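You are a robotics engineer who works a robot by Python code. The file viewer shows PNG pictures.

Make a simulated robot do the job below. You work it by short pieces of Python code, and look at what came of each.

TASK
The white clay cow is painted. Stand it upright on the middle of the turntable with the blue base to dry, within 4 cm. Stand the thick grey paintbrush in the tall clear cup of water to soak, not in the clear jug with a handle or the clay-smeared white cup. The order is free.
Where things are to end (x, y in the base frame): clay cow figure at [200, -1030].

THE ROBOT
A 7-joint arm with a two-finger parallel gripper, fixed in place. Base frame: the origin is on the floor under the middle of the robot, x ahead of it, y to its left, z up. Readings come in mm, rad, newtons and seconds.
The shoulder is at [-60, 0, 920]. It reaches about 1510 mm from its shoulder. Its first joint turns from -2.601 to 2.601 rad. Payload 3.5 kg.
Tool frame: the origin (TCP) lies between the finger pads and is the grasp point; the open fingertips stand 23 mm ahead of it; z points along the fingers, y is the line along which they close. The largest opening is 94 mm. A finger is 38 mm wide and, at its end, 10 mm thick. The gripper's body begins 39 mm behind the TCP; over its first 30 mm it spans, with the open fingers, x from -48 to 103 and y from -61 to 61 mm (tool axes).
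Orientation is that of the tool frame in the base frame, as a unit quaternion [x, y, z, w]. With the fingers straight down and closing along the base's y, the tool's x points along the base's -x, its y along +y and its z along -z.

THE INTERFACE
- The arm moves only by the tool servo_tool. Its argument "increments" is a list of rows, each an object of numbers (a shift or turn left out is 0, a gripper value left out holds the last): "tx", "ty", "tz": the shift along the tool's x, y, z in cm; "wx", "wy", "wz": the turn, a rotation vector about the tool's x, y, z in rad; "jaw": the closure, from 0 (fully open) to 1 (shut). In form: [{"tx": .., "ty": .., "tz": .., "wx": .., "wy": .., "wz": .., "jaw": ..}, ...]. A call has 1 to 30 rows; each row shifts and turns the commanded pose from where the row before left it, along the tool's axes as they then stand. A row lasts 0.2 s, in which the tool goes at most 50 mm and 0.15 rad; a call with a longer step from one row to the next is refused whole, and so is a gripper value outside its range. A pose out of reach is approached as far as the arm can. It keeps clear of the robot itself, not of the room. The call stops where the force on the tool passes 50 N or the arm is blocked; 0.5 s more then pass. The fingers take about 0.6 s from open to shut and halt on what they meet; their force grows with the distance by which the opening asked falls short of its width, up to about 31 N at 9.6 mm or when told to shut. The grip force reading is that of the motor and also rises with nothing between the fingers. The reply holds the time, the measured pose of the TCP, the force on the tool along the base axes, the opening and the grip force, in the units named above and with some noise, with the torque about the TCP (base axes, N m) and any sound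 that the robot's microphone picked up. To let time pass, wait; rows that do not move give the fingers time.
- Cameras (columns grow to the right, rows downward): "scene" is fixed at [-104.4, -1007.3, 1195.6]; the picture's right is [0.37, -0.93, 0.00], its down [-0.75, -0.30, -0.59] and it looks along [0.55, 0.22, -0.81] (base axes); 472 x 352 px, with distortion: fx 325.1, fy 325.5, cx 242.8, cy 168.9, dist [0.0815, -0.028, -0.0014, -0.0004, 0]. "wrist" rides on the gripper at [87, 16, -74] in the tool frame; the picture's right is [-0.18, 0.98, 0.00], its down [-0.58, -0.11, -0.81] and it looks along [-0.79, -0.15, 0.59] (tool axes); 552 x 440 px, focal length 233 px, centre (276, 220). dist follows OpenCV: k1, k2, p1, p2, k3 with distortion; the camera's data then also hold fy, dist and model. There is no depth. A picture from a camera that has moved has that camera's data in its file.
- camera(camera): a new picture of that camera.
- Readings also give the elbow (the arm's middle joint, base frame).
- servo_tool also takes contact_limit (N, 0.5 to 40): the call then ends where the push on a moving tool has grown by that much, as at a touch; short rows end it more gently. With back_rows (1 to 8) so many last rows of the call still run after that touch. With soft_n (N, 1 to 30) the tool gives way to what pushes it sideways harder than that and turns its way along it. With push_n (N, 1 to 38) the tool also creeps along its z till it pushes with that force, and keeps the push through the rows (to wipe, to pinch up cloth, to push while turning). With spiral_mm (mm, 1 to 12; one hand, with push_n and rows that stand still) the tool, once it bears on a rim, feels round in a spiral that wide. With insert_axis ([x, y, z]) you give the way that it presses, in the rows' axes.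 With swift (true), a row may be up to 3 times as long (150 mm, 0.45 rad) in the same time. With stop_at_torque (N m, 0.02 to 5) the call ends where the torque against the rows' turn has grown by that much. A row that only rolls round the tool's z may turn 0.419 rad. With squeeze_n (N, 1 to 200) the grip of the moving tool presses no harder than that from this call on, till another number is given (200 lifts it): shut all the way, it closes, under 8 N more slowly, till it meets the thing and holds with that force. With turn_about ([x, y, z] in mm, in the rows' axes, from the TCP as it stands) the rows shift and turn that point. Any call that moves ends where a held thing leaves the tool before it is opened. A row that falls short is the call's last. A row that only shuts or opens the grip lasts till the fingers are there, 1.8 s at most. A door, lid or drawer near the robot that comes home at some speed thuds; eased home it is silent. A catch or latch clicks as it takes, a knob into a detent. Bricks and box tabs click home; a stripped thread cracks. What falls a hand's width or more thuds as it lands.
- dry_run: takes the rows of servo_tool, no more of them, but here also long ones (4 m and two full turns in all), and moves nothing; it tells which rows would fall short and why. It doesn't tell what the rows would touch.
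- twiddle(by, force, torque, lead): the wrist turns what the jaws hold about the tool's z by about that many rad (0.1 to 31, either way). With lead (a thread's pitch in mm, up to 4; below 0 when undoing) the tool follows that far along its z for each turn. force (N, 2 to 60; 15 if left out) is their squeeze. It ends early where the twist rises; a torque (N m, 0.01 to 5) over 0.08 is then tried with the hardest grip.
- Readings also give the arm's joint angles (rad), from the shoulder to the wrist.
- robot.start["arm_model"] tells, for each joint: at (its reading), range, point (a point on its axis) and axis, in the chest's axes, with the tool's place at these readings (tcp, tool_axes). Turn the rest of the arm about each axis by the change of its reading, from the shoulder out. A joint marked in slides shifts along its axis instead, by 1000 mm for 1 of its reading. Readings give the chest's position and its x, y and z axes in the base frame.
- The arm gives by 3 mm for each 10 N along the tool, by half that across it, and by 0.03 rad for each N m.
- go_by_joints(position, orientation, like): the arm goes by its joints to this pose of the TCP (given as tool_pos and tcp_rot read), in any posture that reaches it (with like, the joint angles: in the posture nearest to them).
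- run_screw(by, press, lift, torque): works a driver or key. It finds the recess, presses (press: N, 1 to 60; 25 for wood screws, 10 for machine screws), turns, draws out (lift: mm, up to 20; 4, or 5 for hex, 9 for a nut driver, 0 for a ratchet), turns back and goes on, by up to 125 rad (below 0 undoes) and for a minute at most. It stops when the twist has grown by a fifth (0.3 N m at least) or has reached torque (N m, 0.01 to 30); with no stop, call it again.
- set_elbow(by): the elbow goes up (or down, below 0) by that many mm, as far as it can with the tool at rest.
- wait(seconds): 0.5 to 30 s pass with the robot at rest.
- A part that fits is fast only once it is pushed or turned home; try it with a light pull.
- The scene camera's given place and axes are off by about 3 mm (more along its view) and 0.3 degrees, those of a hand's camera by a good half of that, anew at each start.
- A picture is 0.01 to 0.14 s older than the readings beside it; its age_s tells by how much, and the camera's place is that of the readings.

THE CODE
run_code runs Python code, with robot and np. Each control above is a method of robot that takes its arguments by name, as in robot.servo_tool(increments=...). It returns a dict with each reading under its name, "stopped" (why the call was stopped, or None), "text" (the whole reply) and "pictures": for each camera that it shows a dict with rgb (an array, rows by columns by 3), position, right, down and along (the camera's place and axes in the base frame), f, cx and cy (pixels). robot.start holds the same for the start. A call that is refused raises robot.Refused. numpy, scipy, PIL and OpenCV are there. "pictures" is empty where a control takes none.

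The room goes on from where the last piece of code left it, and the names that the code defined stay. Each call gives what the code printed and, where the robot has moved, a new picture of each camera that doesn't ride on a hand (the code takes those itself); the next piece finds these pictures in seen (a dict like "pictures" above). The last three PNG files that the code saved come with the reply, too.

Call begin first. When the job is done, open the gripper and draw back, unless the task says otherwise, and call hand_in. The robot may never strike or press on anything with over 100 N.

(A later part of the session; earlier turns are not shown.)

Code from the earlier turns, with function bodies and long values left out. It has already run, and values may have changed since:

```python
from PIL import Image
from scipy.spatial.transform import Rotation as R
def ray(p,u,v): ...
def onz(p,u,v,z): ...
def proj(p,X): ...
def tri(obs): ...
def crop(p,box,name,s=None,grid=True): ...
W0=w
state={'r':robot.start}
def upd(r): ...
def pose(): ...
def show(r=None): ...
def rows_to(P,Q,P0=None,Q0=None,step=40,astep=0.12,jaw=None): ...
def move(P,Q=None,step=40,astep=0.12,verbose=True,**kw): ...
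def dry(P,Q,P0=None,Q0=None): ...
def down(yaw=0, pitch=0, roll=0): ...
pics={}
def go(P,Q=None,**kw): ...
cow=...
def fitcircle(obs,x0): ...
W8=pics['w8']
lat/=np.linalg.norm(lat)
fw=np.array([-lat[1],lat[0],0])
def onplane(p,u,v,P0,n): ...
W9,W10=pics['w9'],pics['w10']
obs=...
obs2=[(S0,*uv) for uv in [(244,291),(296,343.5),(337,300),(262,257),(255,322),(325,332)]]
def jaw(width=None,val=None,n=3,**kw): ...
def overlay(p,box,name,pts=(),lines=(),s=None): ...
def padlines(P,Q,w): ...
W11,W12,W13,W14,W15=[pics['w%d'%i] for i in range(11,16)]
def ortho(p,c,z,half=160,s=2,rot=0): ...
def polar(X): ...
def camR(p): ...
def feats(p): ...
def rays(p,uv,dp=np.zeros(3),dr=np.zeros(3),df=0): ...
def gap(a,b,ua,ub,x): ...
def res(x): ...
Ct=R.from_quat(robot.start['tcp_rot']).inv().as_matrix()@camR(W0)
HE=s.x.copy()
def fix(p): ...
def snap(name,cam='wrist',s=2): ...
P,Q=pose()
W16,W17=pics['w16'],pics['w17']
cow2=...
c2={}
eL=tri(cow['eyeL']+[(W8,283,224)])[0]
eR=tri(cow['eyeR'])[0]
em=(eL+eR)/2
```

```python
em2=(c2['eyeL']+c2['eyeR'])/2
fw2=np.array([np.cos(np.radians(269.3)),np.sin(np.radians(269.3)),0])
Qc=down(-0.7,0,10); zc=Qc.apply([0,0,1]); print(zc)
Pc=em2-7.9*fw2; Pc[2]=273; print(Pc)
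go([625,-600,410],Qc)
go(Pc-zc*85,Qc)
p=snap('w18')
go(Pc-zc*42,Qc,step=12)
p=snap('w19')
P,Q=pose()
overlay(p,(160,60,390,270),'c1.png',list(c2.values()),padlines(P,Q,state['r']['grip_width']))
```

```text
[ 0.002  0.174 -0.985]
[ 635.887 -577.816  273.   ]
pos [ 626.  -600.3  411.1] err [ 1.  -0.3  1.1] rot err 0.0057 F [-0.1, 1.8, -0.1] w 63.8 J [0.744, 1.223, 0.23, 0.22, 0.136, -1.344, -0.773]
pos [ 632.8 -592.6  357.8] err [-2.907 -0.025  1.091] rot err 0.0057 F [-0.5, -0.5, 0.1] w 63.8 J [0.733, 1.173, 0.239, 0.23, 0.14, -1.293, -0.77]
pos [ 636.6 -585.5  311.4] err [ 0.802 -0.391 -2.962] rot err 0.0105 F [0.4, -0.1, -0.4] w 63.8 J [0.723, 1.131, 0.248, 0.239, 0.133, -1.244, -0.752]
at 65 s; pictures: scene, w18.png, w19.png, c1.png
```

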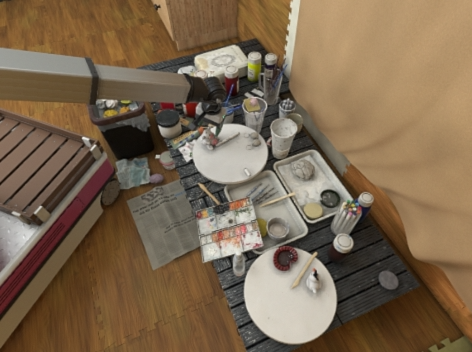

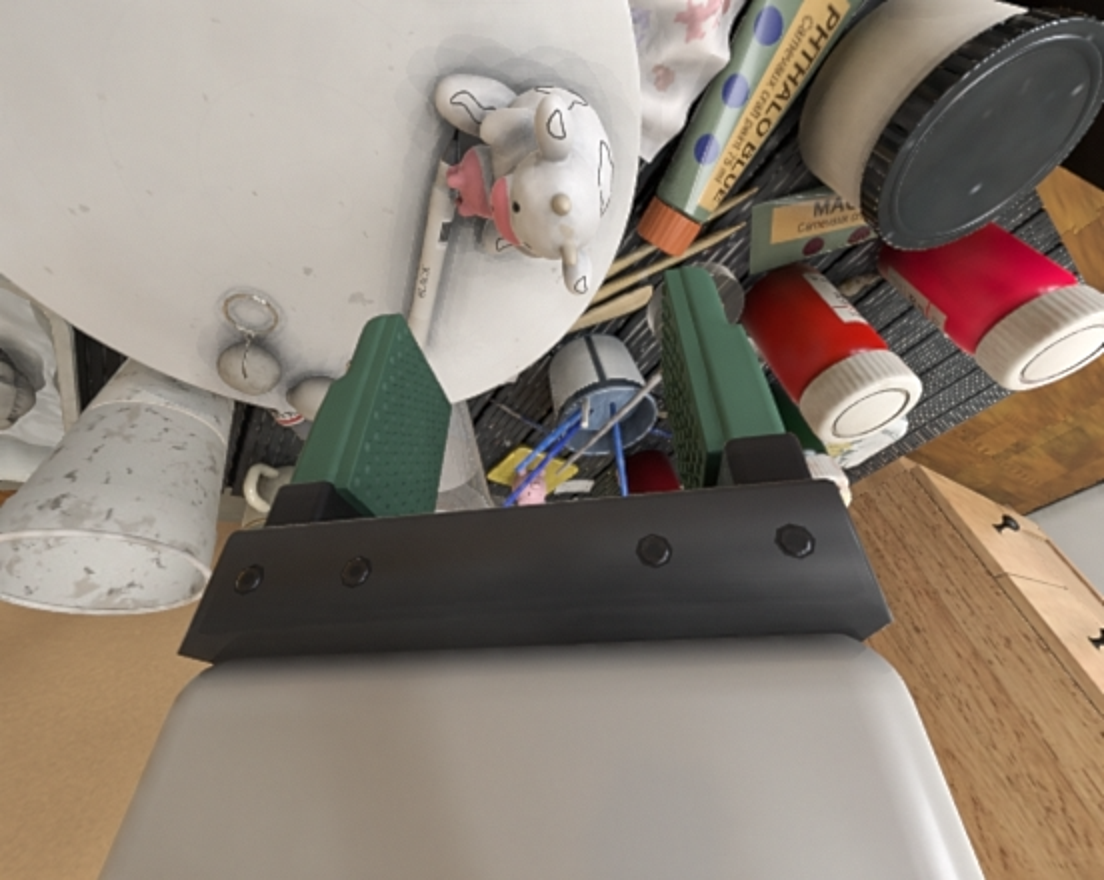

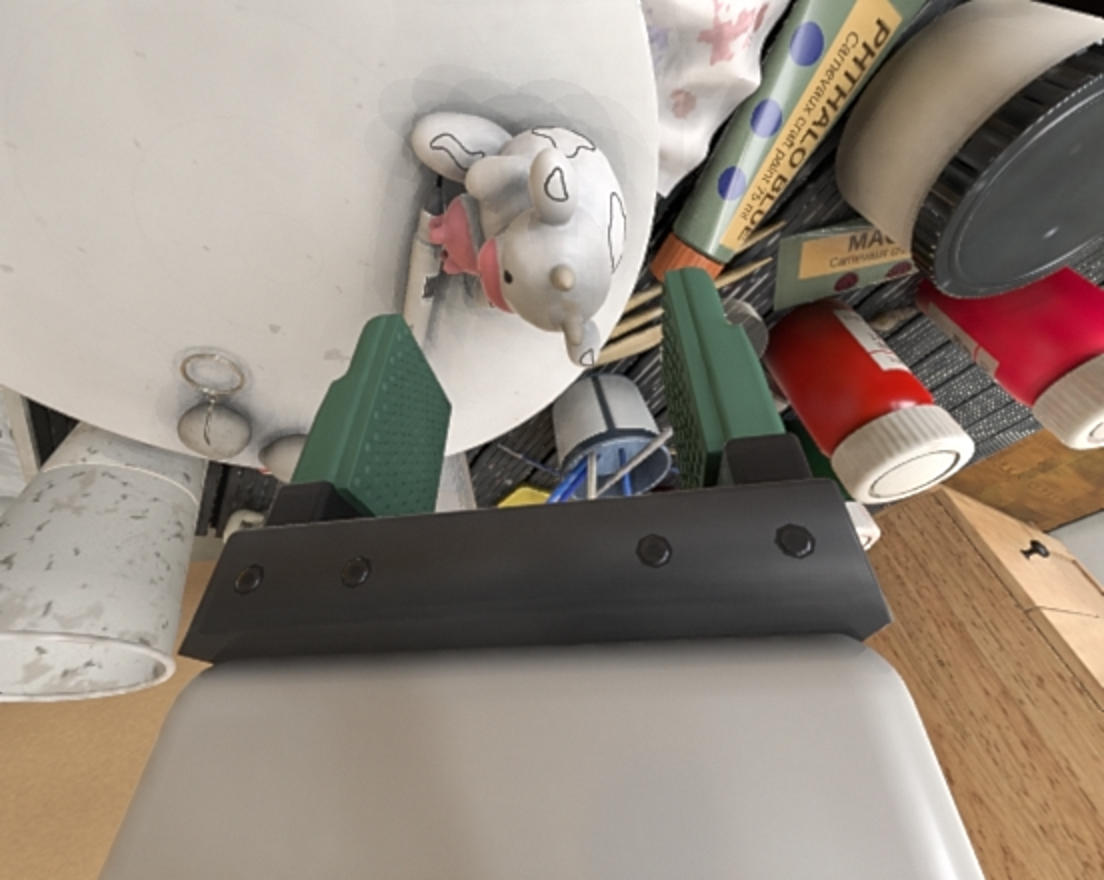

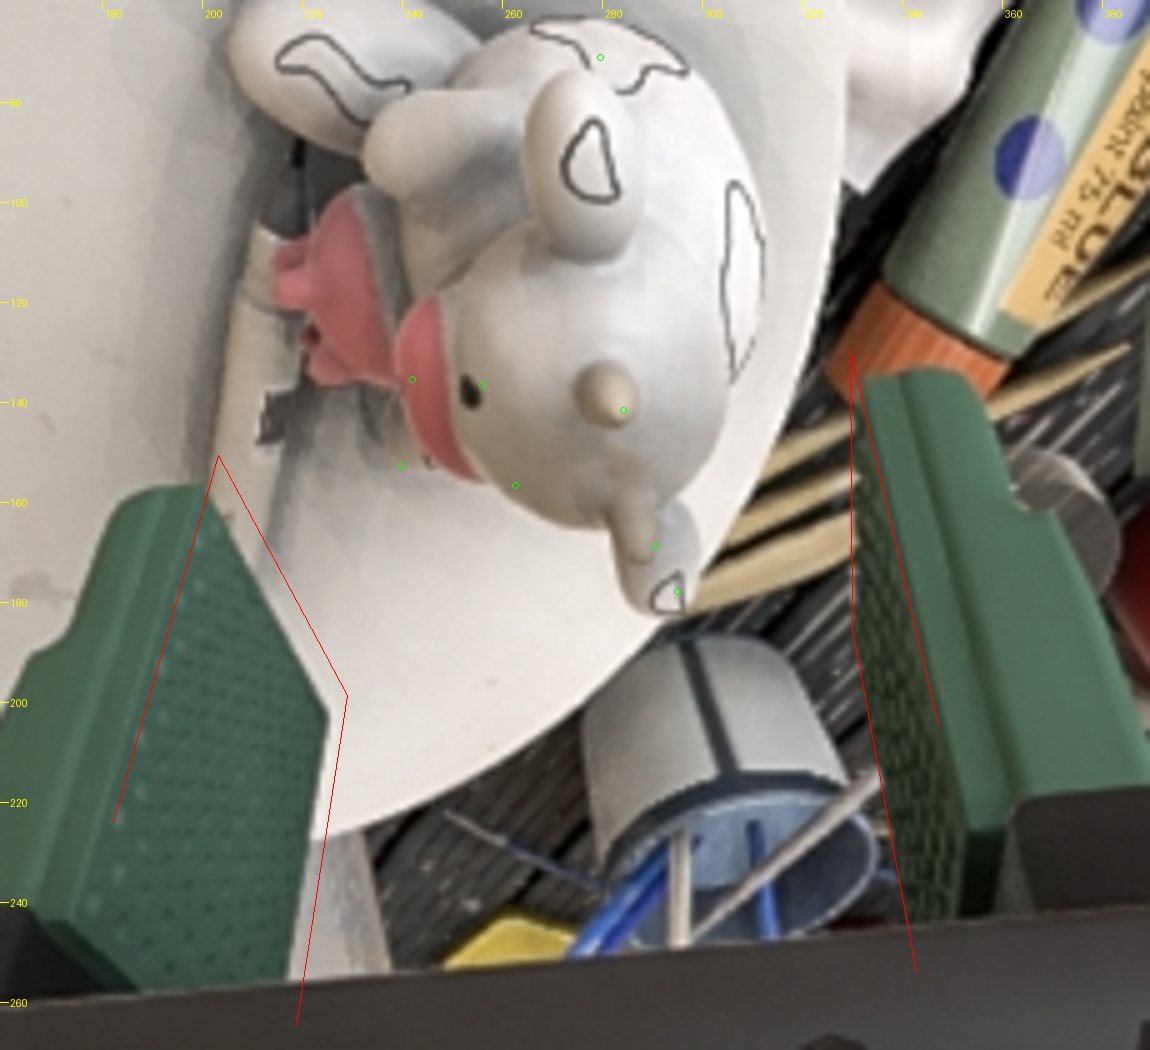

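```python
Pg=Pc+np.array([0,-1,-0.5])
go(Pg-zc*8,Qc,step=8,contact_limit=4)
go(Pg,Qc,step=4,contact_limit=4)
p=snap('w20')
P,Q=pose()
overlay(p,(160,90,390,280),'c1.png',list(c2.values()),padlines(P,Q,state['r']['grip_width']))
```

```text
pos [ 635.4 -578.4  280.8] err [-0.47   1.805  0.422] rot err 0.0088 F [-0.8, -0.4, 0.3] w 63.8 J [0.721, 1.103, 0.253, 0.244, 0.147, -1.223, -0.77]
pos [ 635.6 -580.1  274.9] err [-0.287 -1.284  2.4  ] rot err 0.0057 F [-0.4, 0.0, 0.9] w 63.8 J [0.719, 1.096, 0.255, 0.246, 0.134, -1.213, -0.764]
at 69 s; pictures: scene, w20.png, c1.png
```

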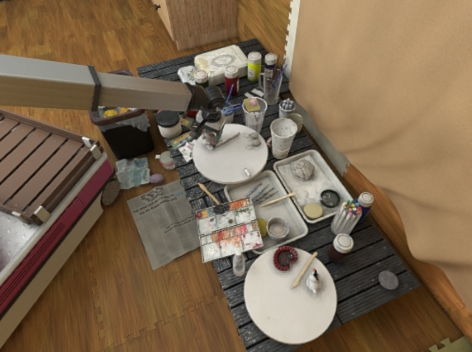

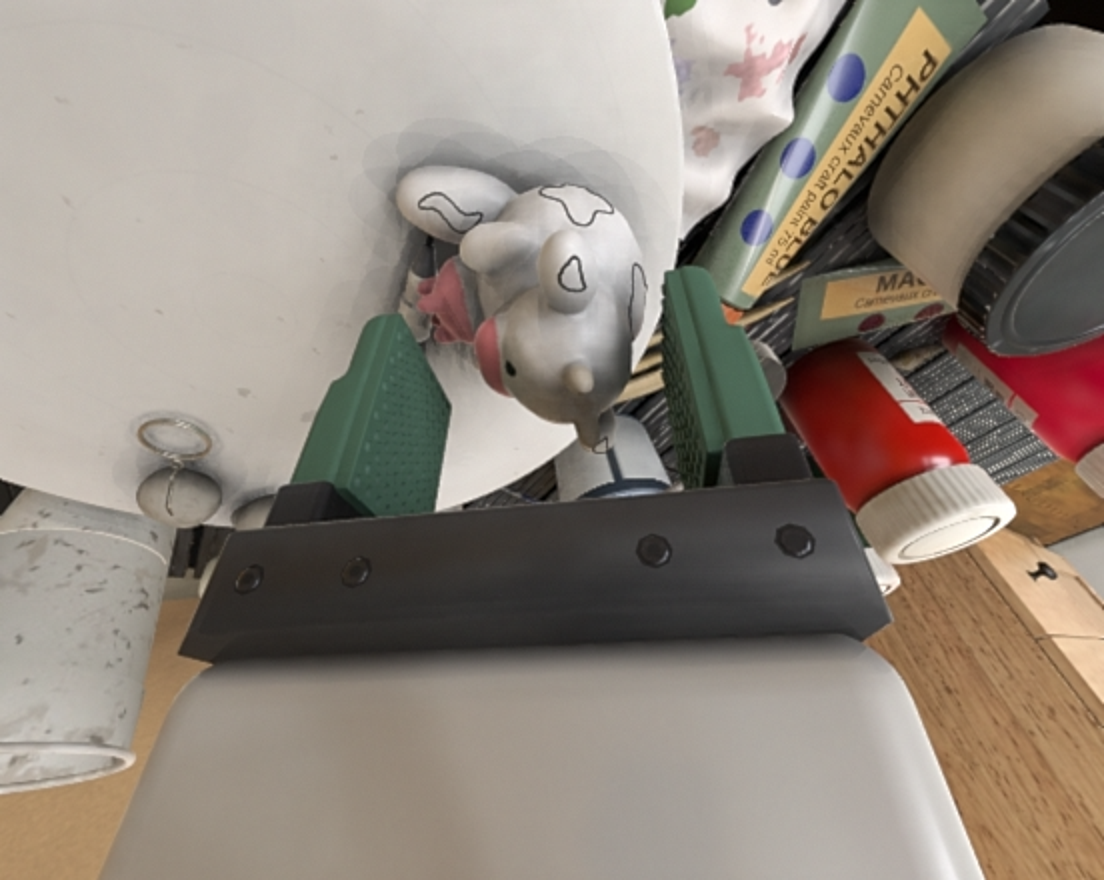

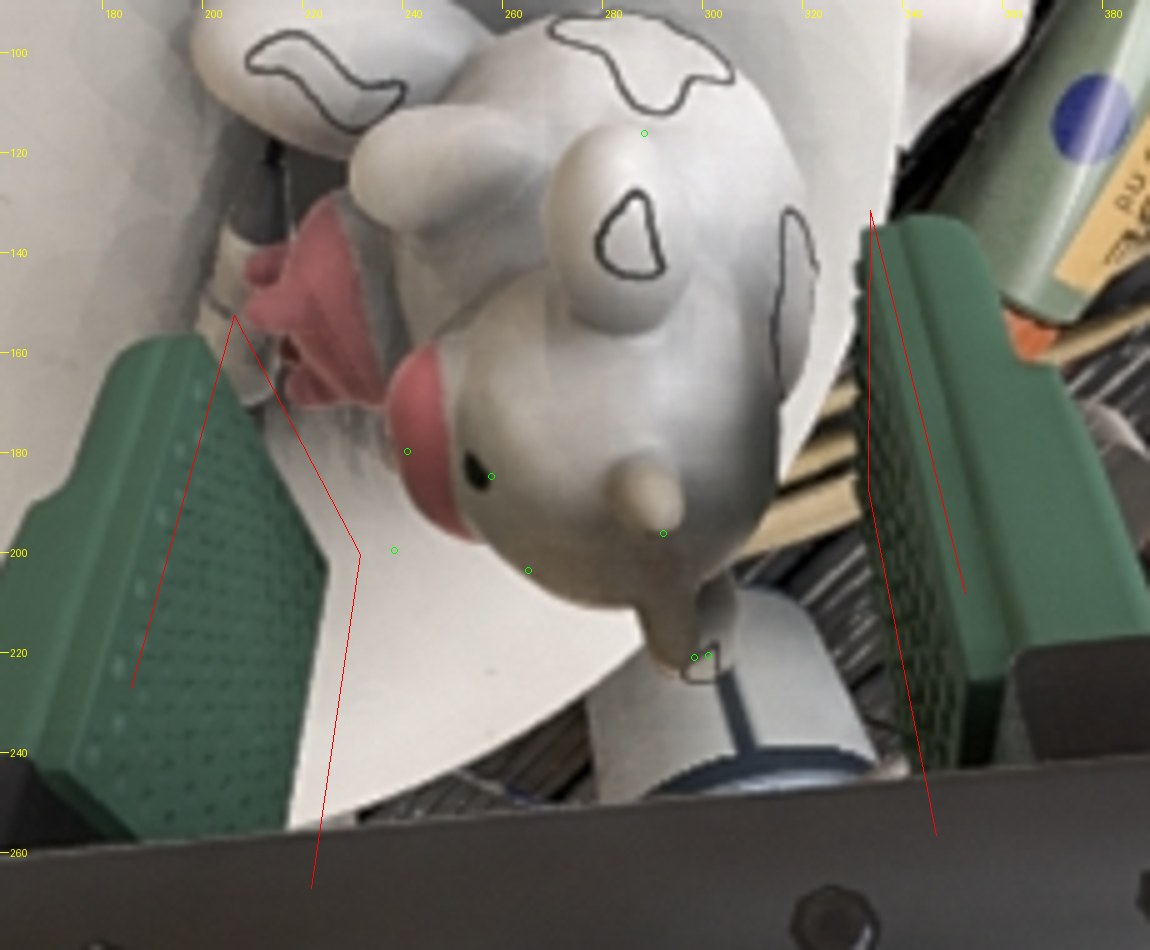

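```python
for n in ['w16','w17','w18','w19','w20']:
    p=pics[n]; P,Q=p['tcp']; pos,C=p['raw']
    print(n,Q.inv().apply(pos-P), np.degrees((Q.inv()*R.from_matrix(C)*R.from_matrix(Ct).inv()).as_rotvec()))
def rel(d,n=1,**kw):
    P,Q=pose(); t=Q.inv().apply(np.array(d,float))/10/n
    r=upd(robot.servo_tool(increments=[dict(tx=float(t[0]),ty=float(t[1]),tz=float(t[2]))]*n,**kw))
    print('rel',r['stopped'],r['tool_pos'],'F',r['contact_force'],'w',r['grip_width'],r['grip_force']); return r
rel([0,1.3,-2.5],contact_limit=4)
r=jaw(val=1.0,n=8,squeeze_n=10)
r=upd(robot.wait(seconds=0.7)); print(r['text'])
p=snap('w21')
```

```text
w16 [ 88.961  17.951 -73.518] [-0.215  0.163  0.017]
w17 [ 87.314  15.953 -74.177] [-0.209  0.055  0.036]
w18 [ 85.81  14.29 -75.37] [-0.169  0.024  0.03 ]
w19 [ 86.358  15.782 -75.608] [-0.097  0.081  0.014]
w20 [ 86.833  14.133 -74.232] [-0.059  0.11  -0.004]
rel None [637.3, -579.2, 271.9] F [1.1, -0.1, -0.6] w 63.8 0.0
jaw 40.9 8.6 [-1.1, 0.7, 1.4] None
clock: 73.7
tool_pos: [636.0, -579.9, 270.9]
tcp_rot: [0.008, 0.996, 0.085, 0.001]
contact_force: [0.3, 0.7, 1.4]
mean force: [0.12, 0.9, 0.88]
moment: [0.01, 0.01, 0.01]
grip_width: 40.9
grip_force: 8.9
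joint angles: [0.719, 1.094, 0.255, 0.246, 0.138, -1.206, -0.761]
elbow: [570.4, -549.0, 489.9]
chest position: [-61.0, -0.9, 918.8]
chest axes: [[1.0, 0.0, 0.0003], [0.0, 1.0, 0.0008], [-0.0003, -0.0008, 1.0]]
at 74 s; pictures: scene, w21.png
```

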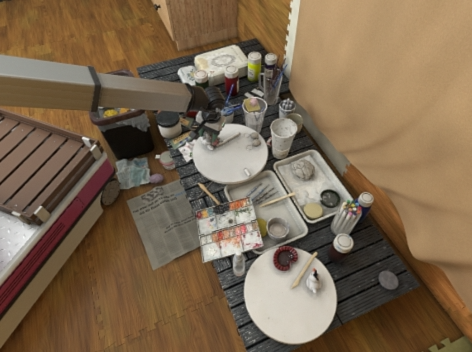

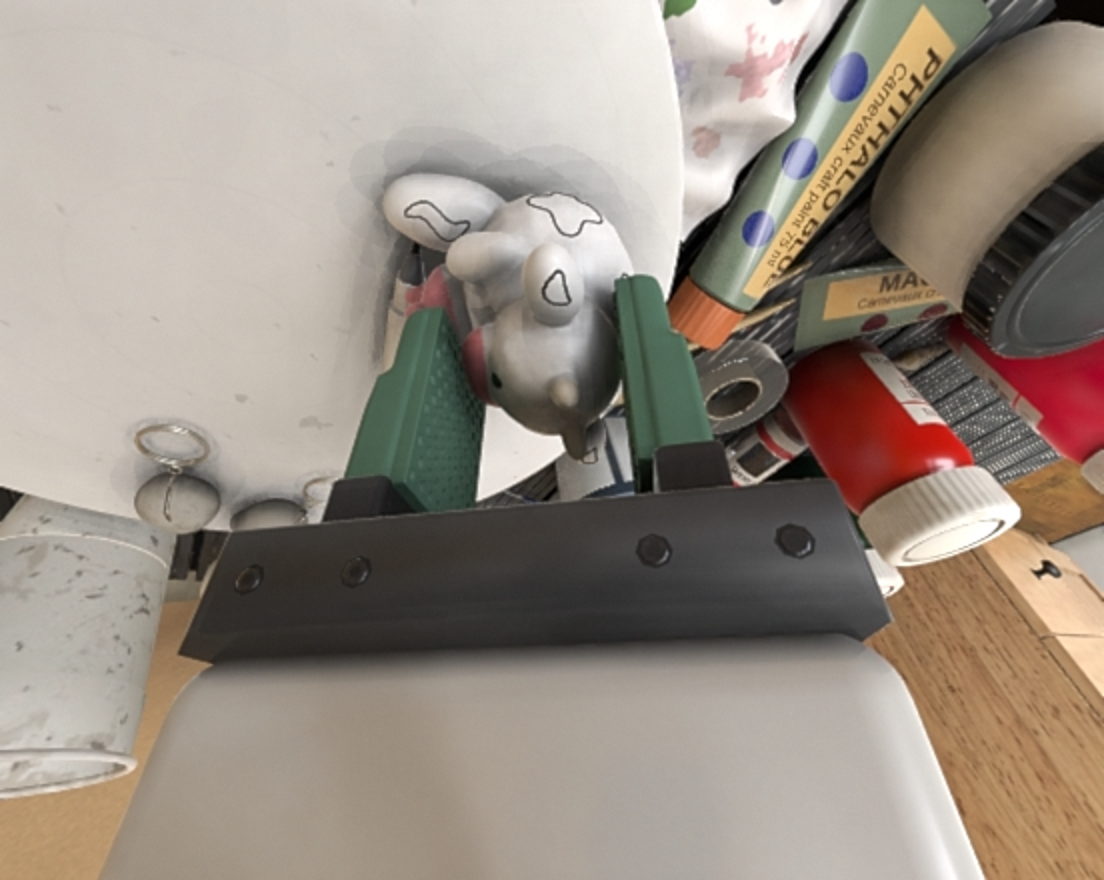

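```python
Zg=270.9
rel([0,1,6],n=3)
rel([0,2,14],n=4)
r=upd(robot.wait(seconds=1)); print(r['text'].split('moment')[0], r['grip_width'])
p=snap('w22')
rel([0,0,50],n=6)
r=upd(robot.wait(seconds=1)); print(r['text'].split('moment')[0], r['grip_width'])
p=snap('w23')
```

```text
rel None [636.7, -579.3, 276.6] F [0.7, 0.4, -2.1] w 40.9 9.0
rel None [637.1, -577.0, 292.3] F [0.0, 0.7, -1.8] w 40.9 9.0
clock: 76.9
tool_pos: [637.2, -577.1, 292.3]
tcp_rot: [0.008, 0.996, 0.085, 0.001]
contact_force: [-0.1, 0.2, -1.8]
mean force: [-0.12, -0.4, -2.08]
 40.9
rel None [636.3, -573.7, 343.4] F [0.5, -0.5, -0.8] w 40.9 8.9
clock: 79.5
tool_pos: [636.3, -573.6, 342.9]
tcp_rot: [0.008, 0.996, 0.085, 0.001]
contact_force: [0.5, -0.8, -1.0]
mean force: [-0.09, 0.08, -1.79]
 40.9
at 80 s; pictures: scene, w22.png, w23.png
```

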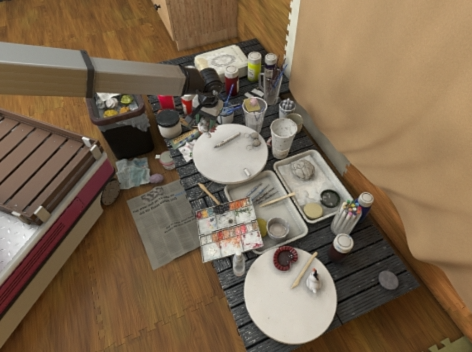

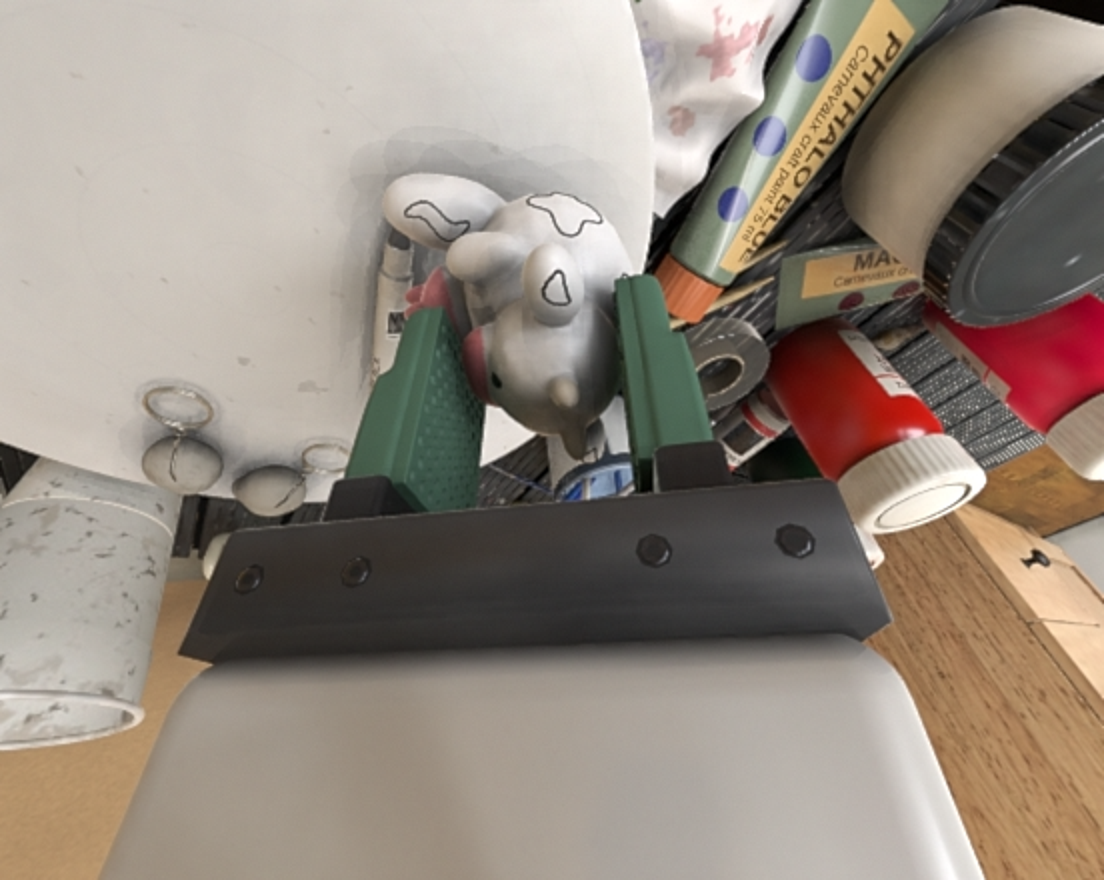

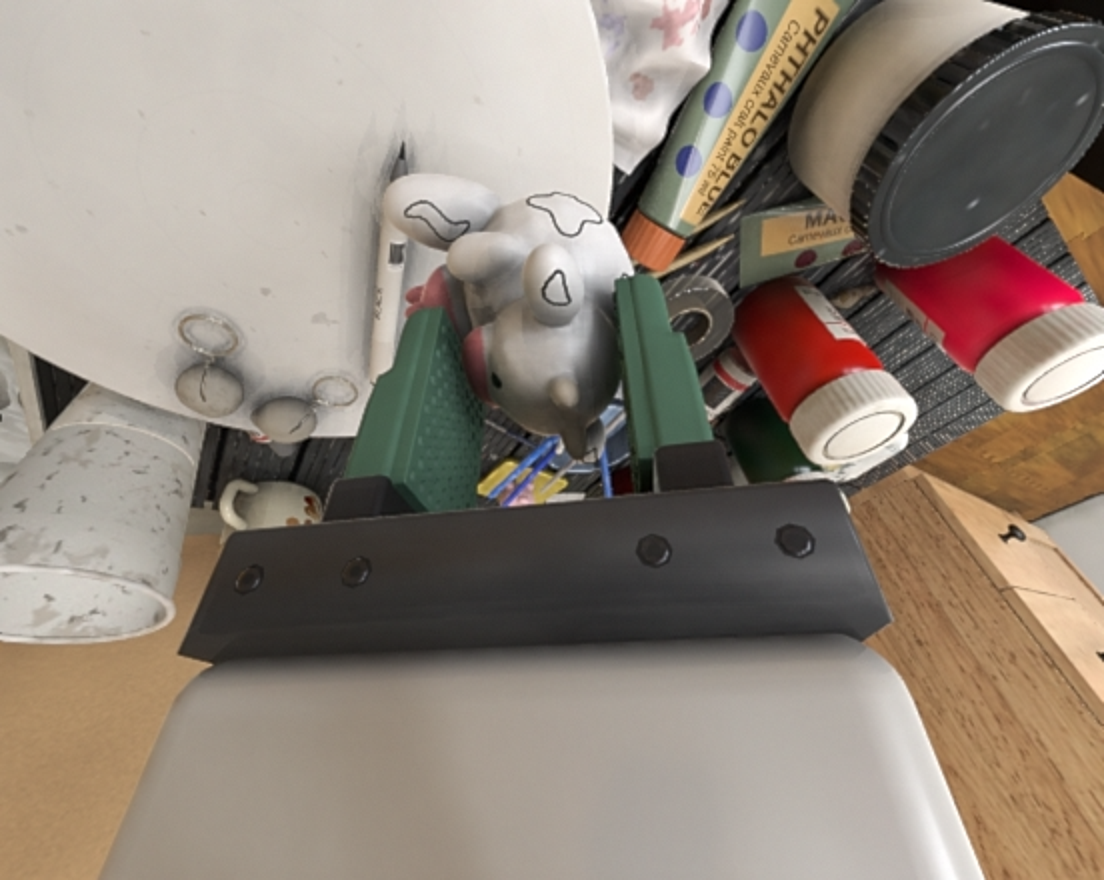

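```python
tip=tri([(W9,267.5,69.5),(W10,286.5,145.5)])[0]; print('tip',tip)
print(fitcircle(obs,[200,-1030,208,140])[0], fitcircle(obs+obs2,[200,-1030,208,140])[0])
Qd=down(-120,0,10)
fd=np.array([np.cos(np.radians(150)),np.sin(np.radians(150)),0])
dry([190,-1020,420],Qd)
go([600,-620,420],Qc,step=20)
go([190,-1020,420],Qd,step=25,astep=0.09)
p=snap('w24')
go([186,-1018,330],Qd,step=15)
p=snap('w25')
```

```text
tip [  211.437 -1035.109   208.291]
[  208.366 -1034.113   205.458   136.129] [  205.838 -1034.916   210.64    133.588]
every row is in reach
pos [ 601.8 -623.6  419.2] err [ 1.8 -3.6 -0.8] rot err 0.0079 F [0.1, 0.4, -0.6] w 40.9 J [0.778, 1.23, 0.227, 0.218, 0.126, -1.349, -0.798]
pos [  191.7 -1021.5   419.6] err [ 1.7 -1.5 -0.4] rot err 0.0129 F [0.1, 1.1, -1.7] w 40.9 J [1.349, 1.262, 0.276, 0.269, 0.131, -1.155, 0.693]
pos [  185.6 -1017.5   331.9] err [-0.4  0.5  1.9] rot err 0.0079 F [0.4, -0.1, -2.1] w 40.9 J [1.354, 1.183, 0.286, 0.279, 0.152, -1.065, 0.677]
at 90 s; pictures: scene, w24.png, w25.png
```

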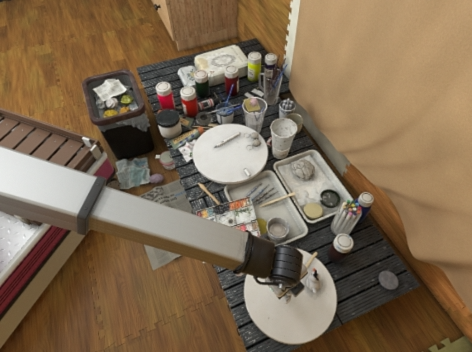

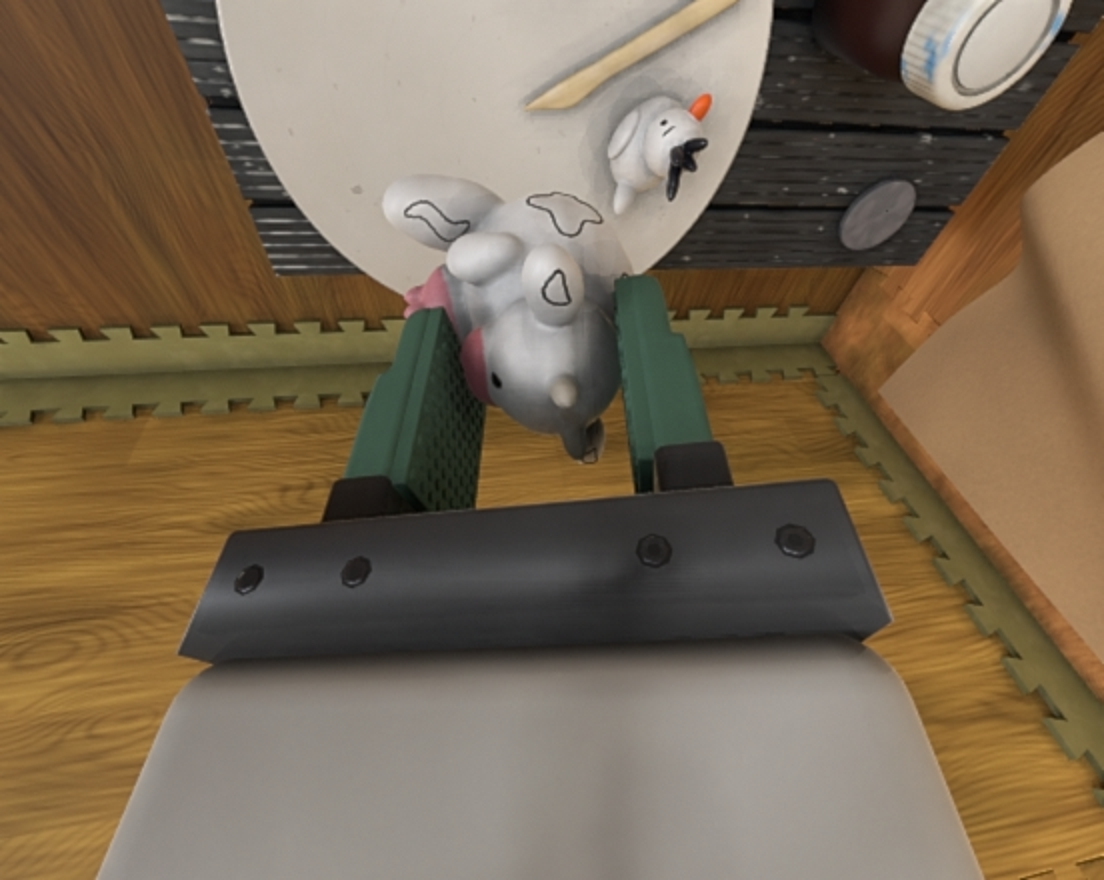

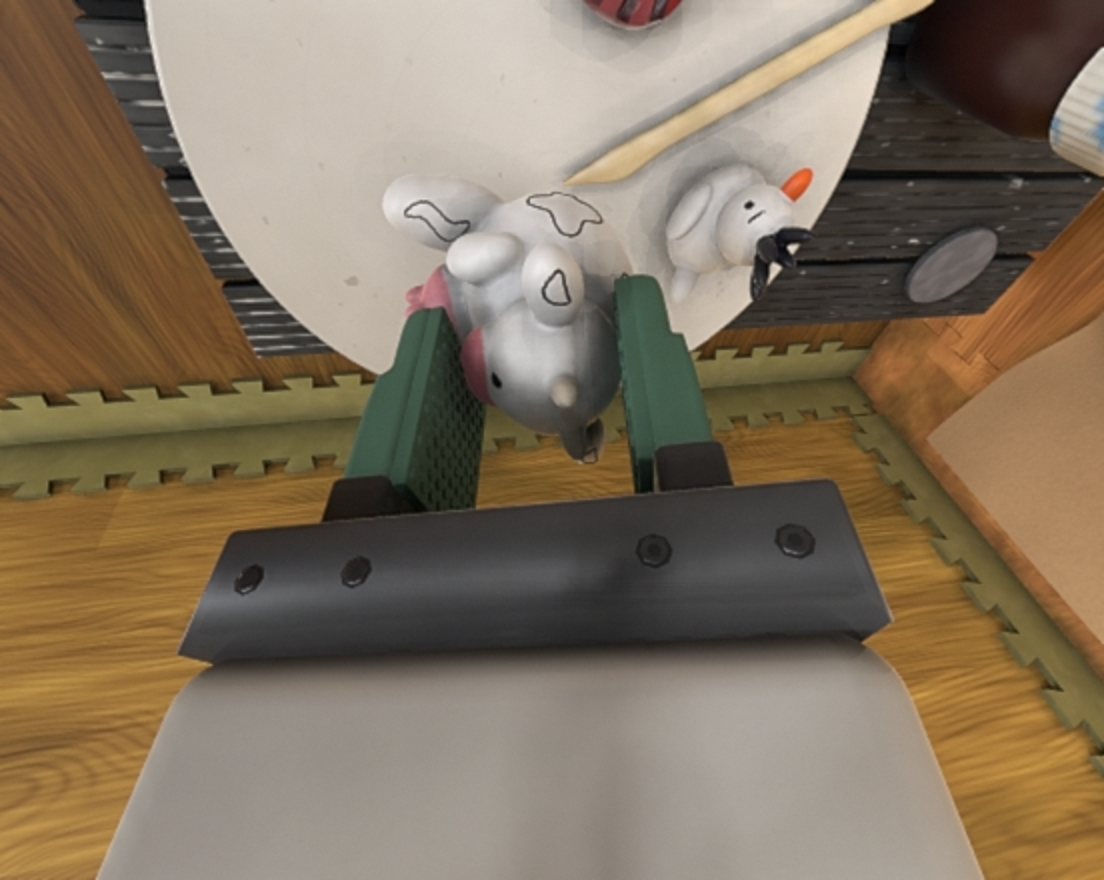

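```python
W24,W25=pics['w24'],pics['w25']
tip,e=tri([(W9,267.5,69.5),(W10,286.5,145.5),(W24,262,54),(W25,281,91.5)]); print(tip,e)
print(tri([(W10,358.5,70),(W24,178,94.5),(W25,175,140)]))
body=tip[:2]+27.5*np.array([-0.94,0.34]); Pd=np.r_[body,0]+5*fd; print(body,Pd)
go([Pd[0],Pd[1],285],Qd,step=10)
p=snap('w26')
r=rel([0,0,-22],n=22,contact_limit=1.5)
r=upd(robot.wait(seconds=1)); print(r['text'].split('moment')[0], r['grip_width'])
p=snap('w27')
```

```text
[  208.679 -1035.667   214.175] [2.078582660037872, 1.2178906098868962, 0.7758693714081814, 1.3969137084439316]
(array([ 113.213, -999.954,  211.274]), [1.4668157947598088, 0.4138776819520387, 1.437434276039378])
[  182.829 -1026.317] [  178.499 -1023.817     0.   ]
pos [  178.3 -1024.5   284.7] err [-0.199 -0.683 -0.3  ] rot err 0.0076 F [0.6, -0.5, -1.0] w 40.9 J [1.361, 1.148, 0.298, 0.291, 0.143, -1.037, 0.668]
rel stopped in row 15: the force on the tool changed by as much as was asked; the commanded pose now lies on the row's line, as far along as the tool got [178.1, -1024.2, 271.2] F [0.0, 0.1, -0.5] w 40.9 9.1
clock: 97.3
tool_pos: [178.1, -1024.2, 271.2]
tcp_rot: [0.864, 0.496, 0.042, 0.073]
contact_force: [0.0, -0.5, -1.6]
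mean force: [0.26, -0.3, -0.59]
 40.9
at 97 s; pictures: scene, w26.png, w27.png
```

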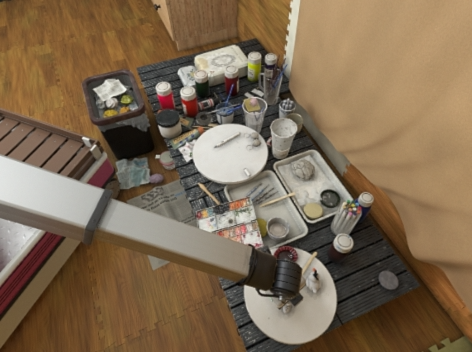

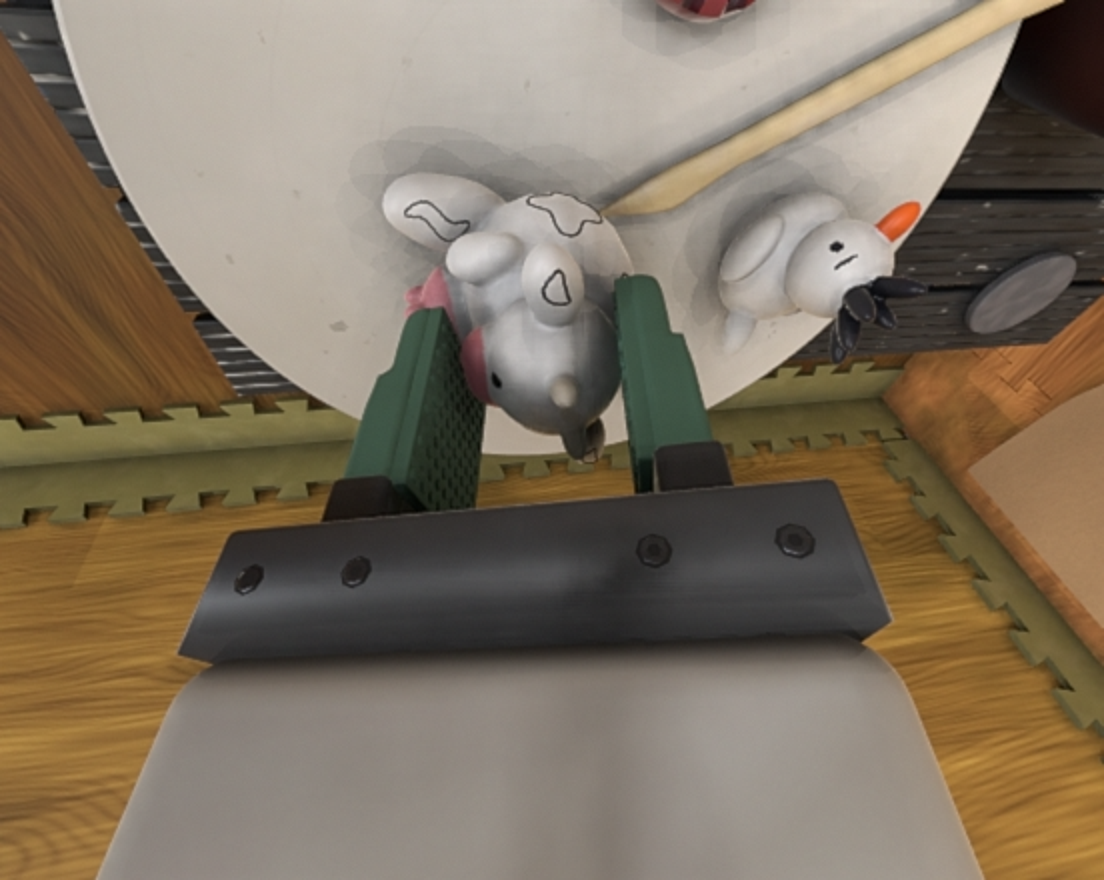

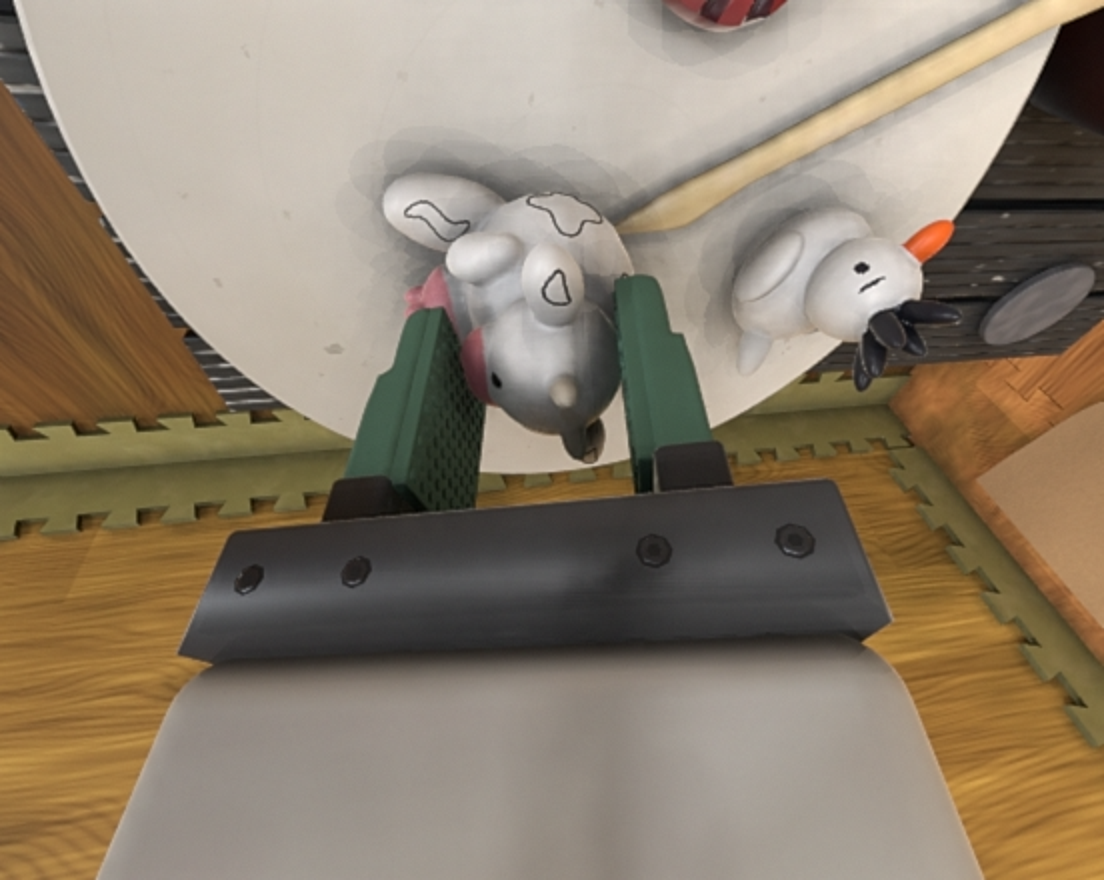

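```python
rel([0,0,-0.4])
r=upd(robot.servo_tool(increments=[{'jaw':j} for j in (0.56,0.52,0.48,0.42,0.36,0.32,0.32,0.32)])); show()
p=snap('w28')
zd=Qd.apply([0,0,1])
rel(-zd*45,n=6)
rel([0,0,60],n=3)
r=upd(robot.wait(seconds=1))
p=snap('w29')
go([130,-1000,400],down(-30,0))
p=snap('w30')
```

```text
rel None [178.1, -1024.2, 271.2] F [0.8, -0.1, -0.3] w 40.9 8.9
{'clock': 99.8, 'stopped': None, 'tool_pos': [178.2, -1024.4, 270.5], 'tcp_rot': [0.864, 0.497, 0.044, 0.075], 'contact_force': [-0.1, 0.2, 1.0], 'moment': [0.04, 0.01, 0.0], 'grip_width': 64.0, 'grip_force': 0.0, 'joint angles': [1.363, 1.136, 0.302, 0.295, 0.15, -1.021, 0.663]}
rel None [171.8, -1020.0, 315.3] F [-0.3, 0.7, -0.3] w 64.0 0.1
rel None [169.9, -1020.9, 375.1] F [0.7, -0.5, 0.5] w 64.0 0.0
pos [ 131.8 -998.9  399.9] err [ 1.8  1.1 -0.1] rot err 0.0048 F [0.3, 0.7, 0.6] w 64.0 J [1.381, 1.244, 0.271, 0.264, -0.002, -1.244, -0.859]
at 107 s; pictures: scene, w28.png, w29.png, w30.png
```

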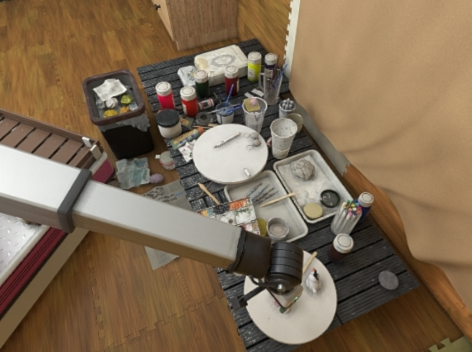

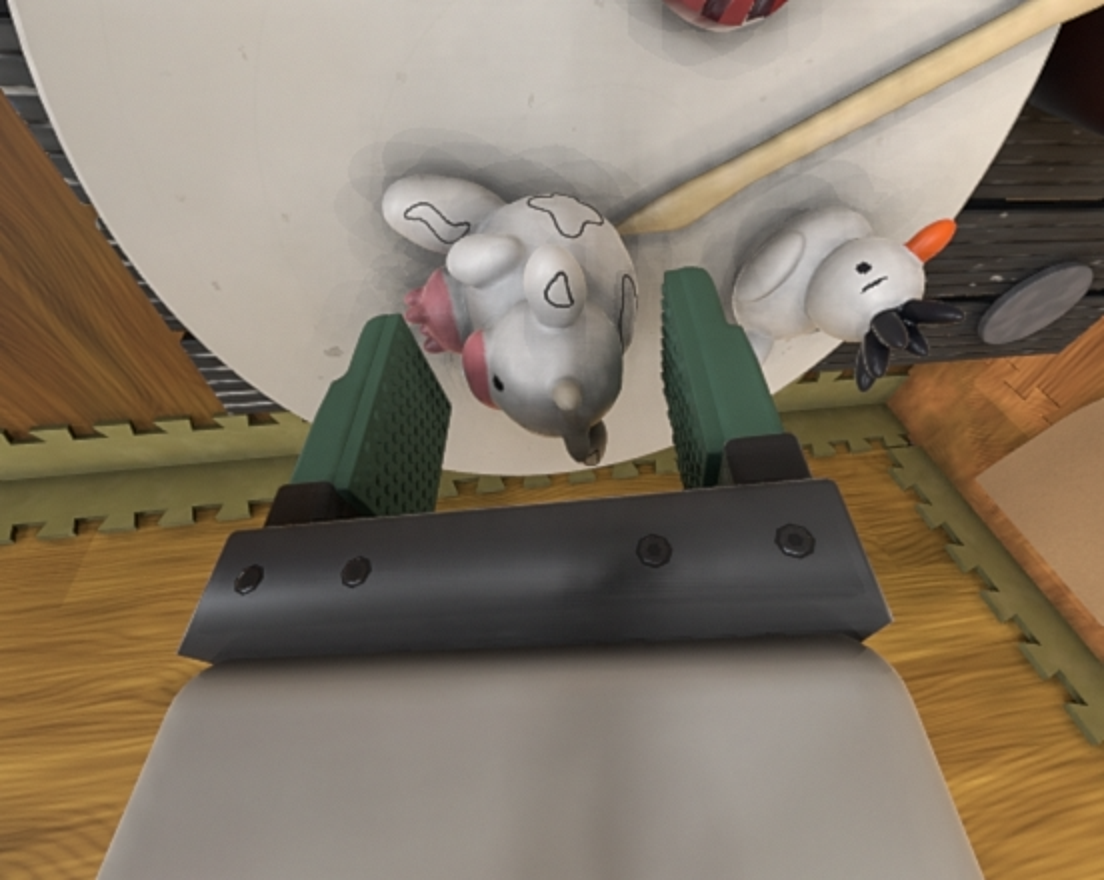

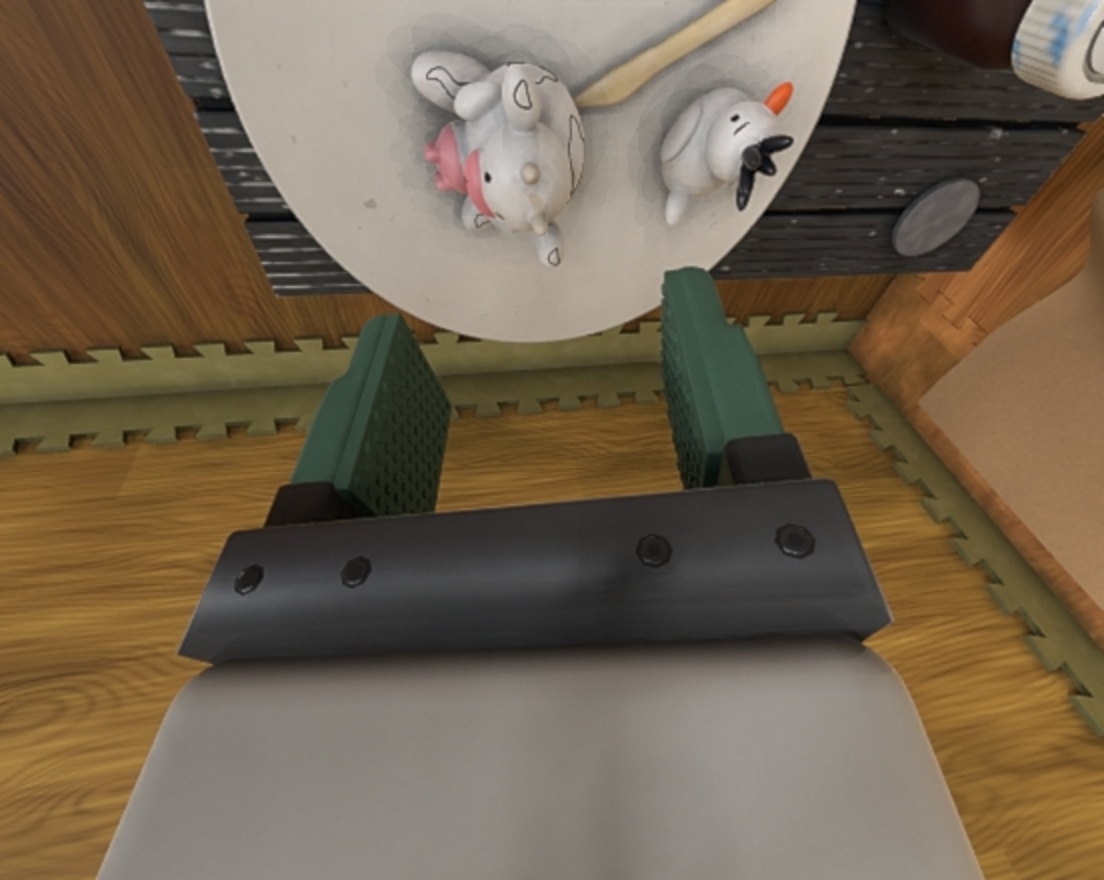

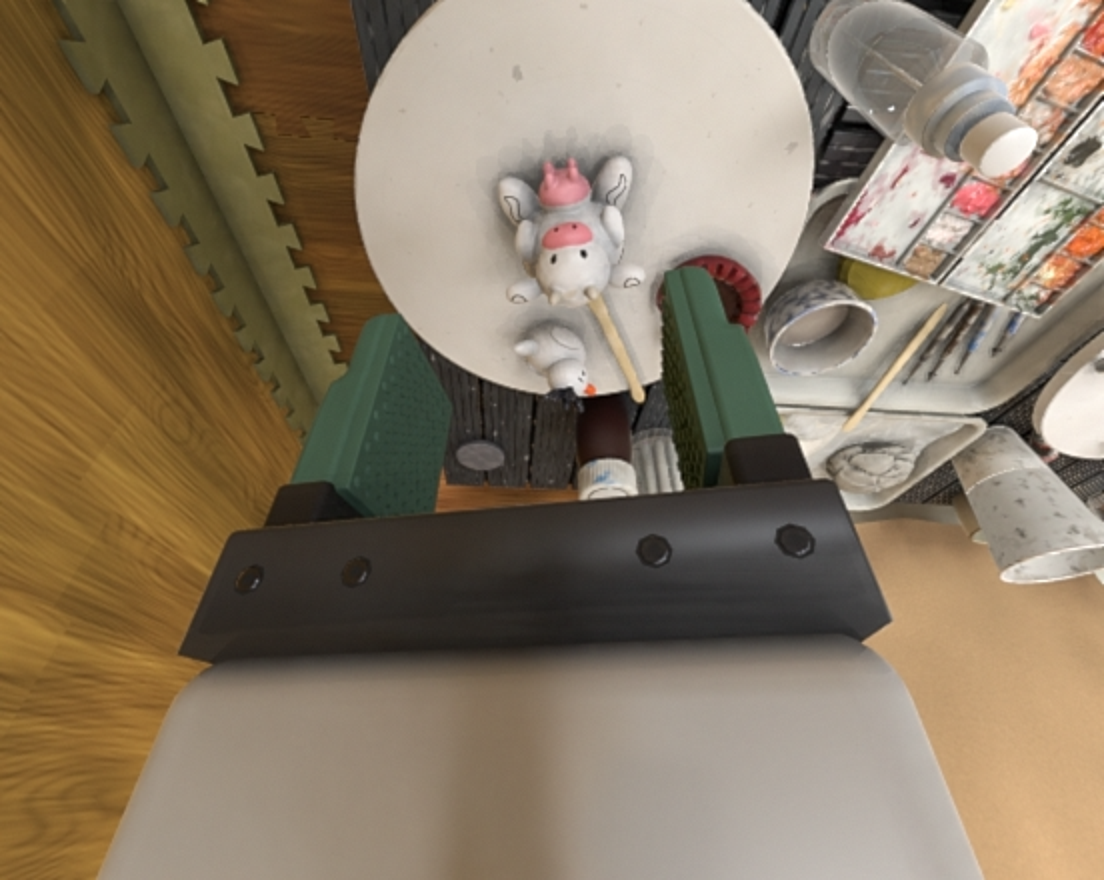

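```python
W30=pics['w30']
e1=onz(W30,277,129.5,266.7); e2=onz(W30,291.5,127,266.7); ec=(e1+e2)/2-14.4*fd
print('cow body centre',ec,'dist to target',np.linalg.norm(ec[:2]-[200,-1030]),'to plate centre',np.linalg.norm(ec[:2]-[207,-1035]))
go([150,-980,450],down(-10,0))
go([590,-690,450],down(0,-12))
p=snap('w31')
go([620,-660,400],down(45,-25))
p=snap('w32')
```

```text
cow body centre [  186.356 -1027.788   266.7  ] dist to target 13.822120911849147 to plate centre 21.867450460596487
pos [ 152.1 -980.9  452.4] err [ 2.1 -0.9  2.4] rot err 0.0057 F [0.5, 0.0, -0.1] w 64.0 J [1.356, 1.286, 0.255, 0.25, 0.002, -1.279, -1.183]
pos [ 589.2 -690.5  445. ] err [-0.8 -0.5 -5. ] rot err 0.0081 F [0.7, 0.3, 0.1] w 64.0 J [0.789, 1.267, 0.243, 0.237, -0.154, -1.422, -0.756]
pos [ 619.1 -658.4  400. ] err [-0.9  1.6  0. ] rot err 0.002 F [-0.8, 0.1, 0.2] w 64.0 J [0.693, 1.206, 0.241, 0.236, -0.454, -1.283, -1.328]
at 115 s; pictures: scene, w31.png, w32.png
```

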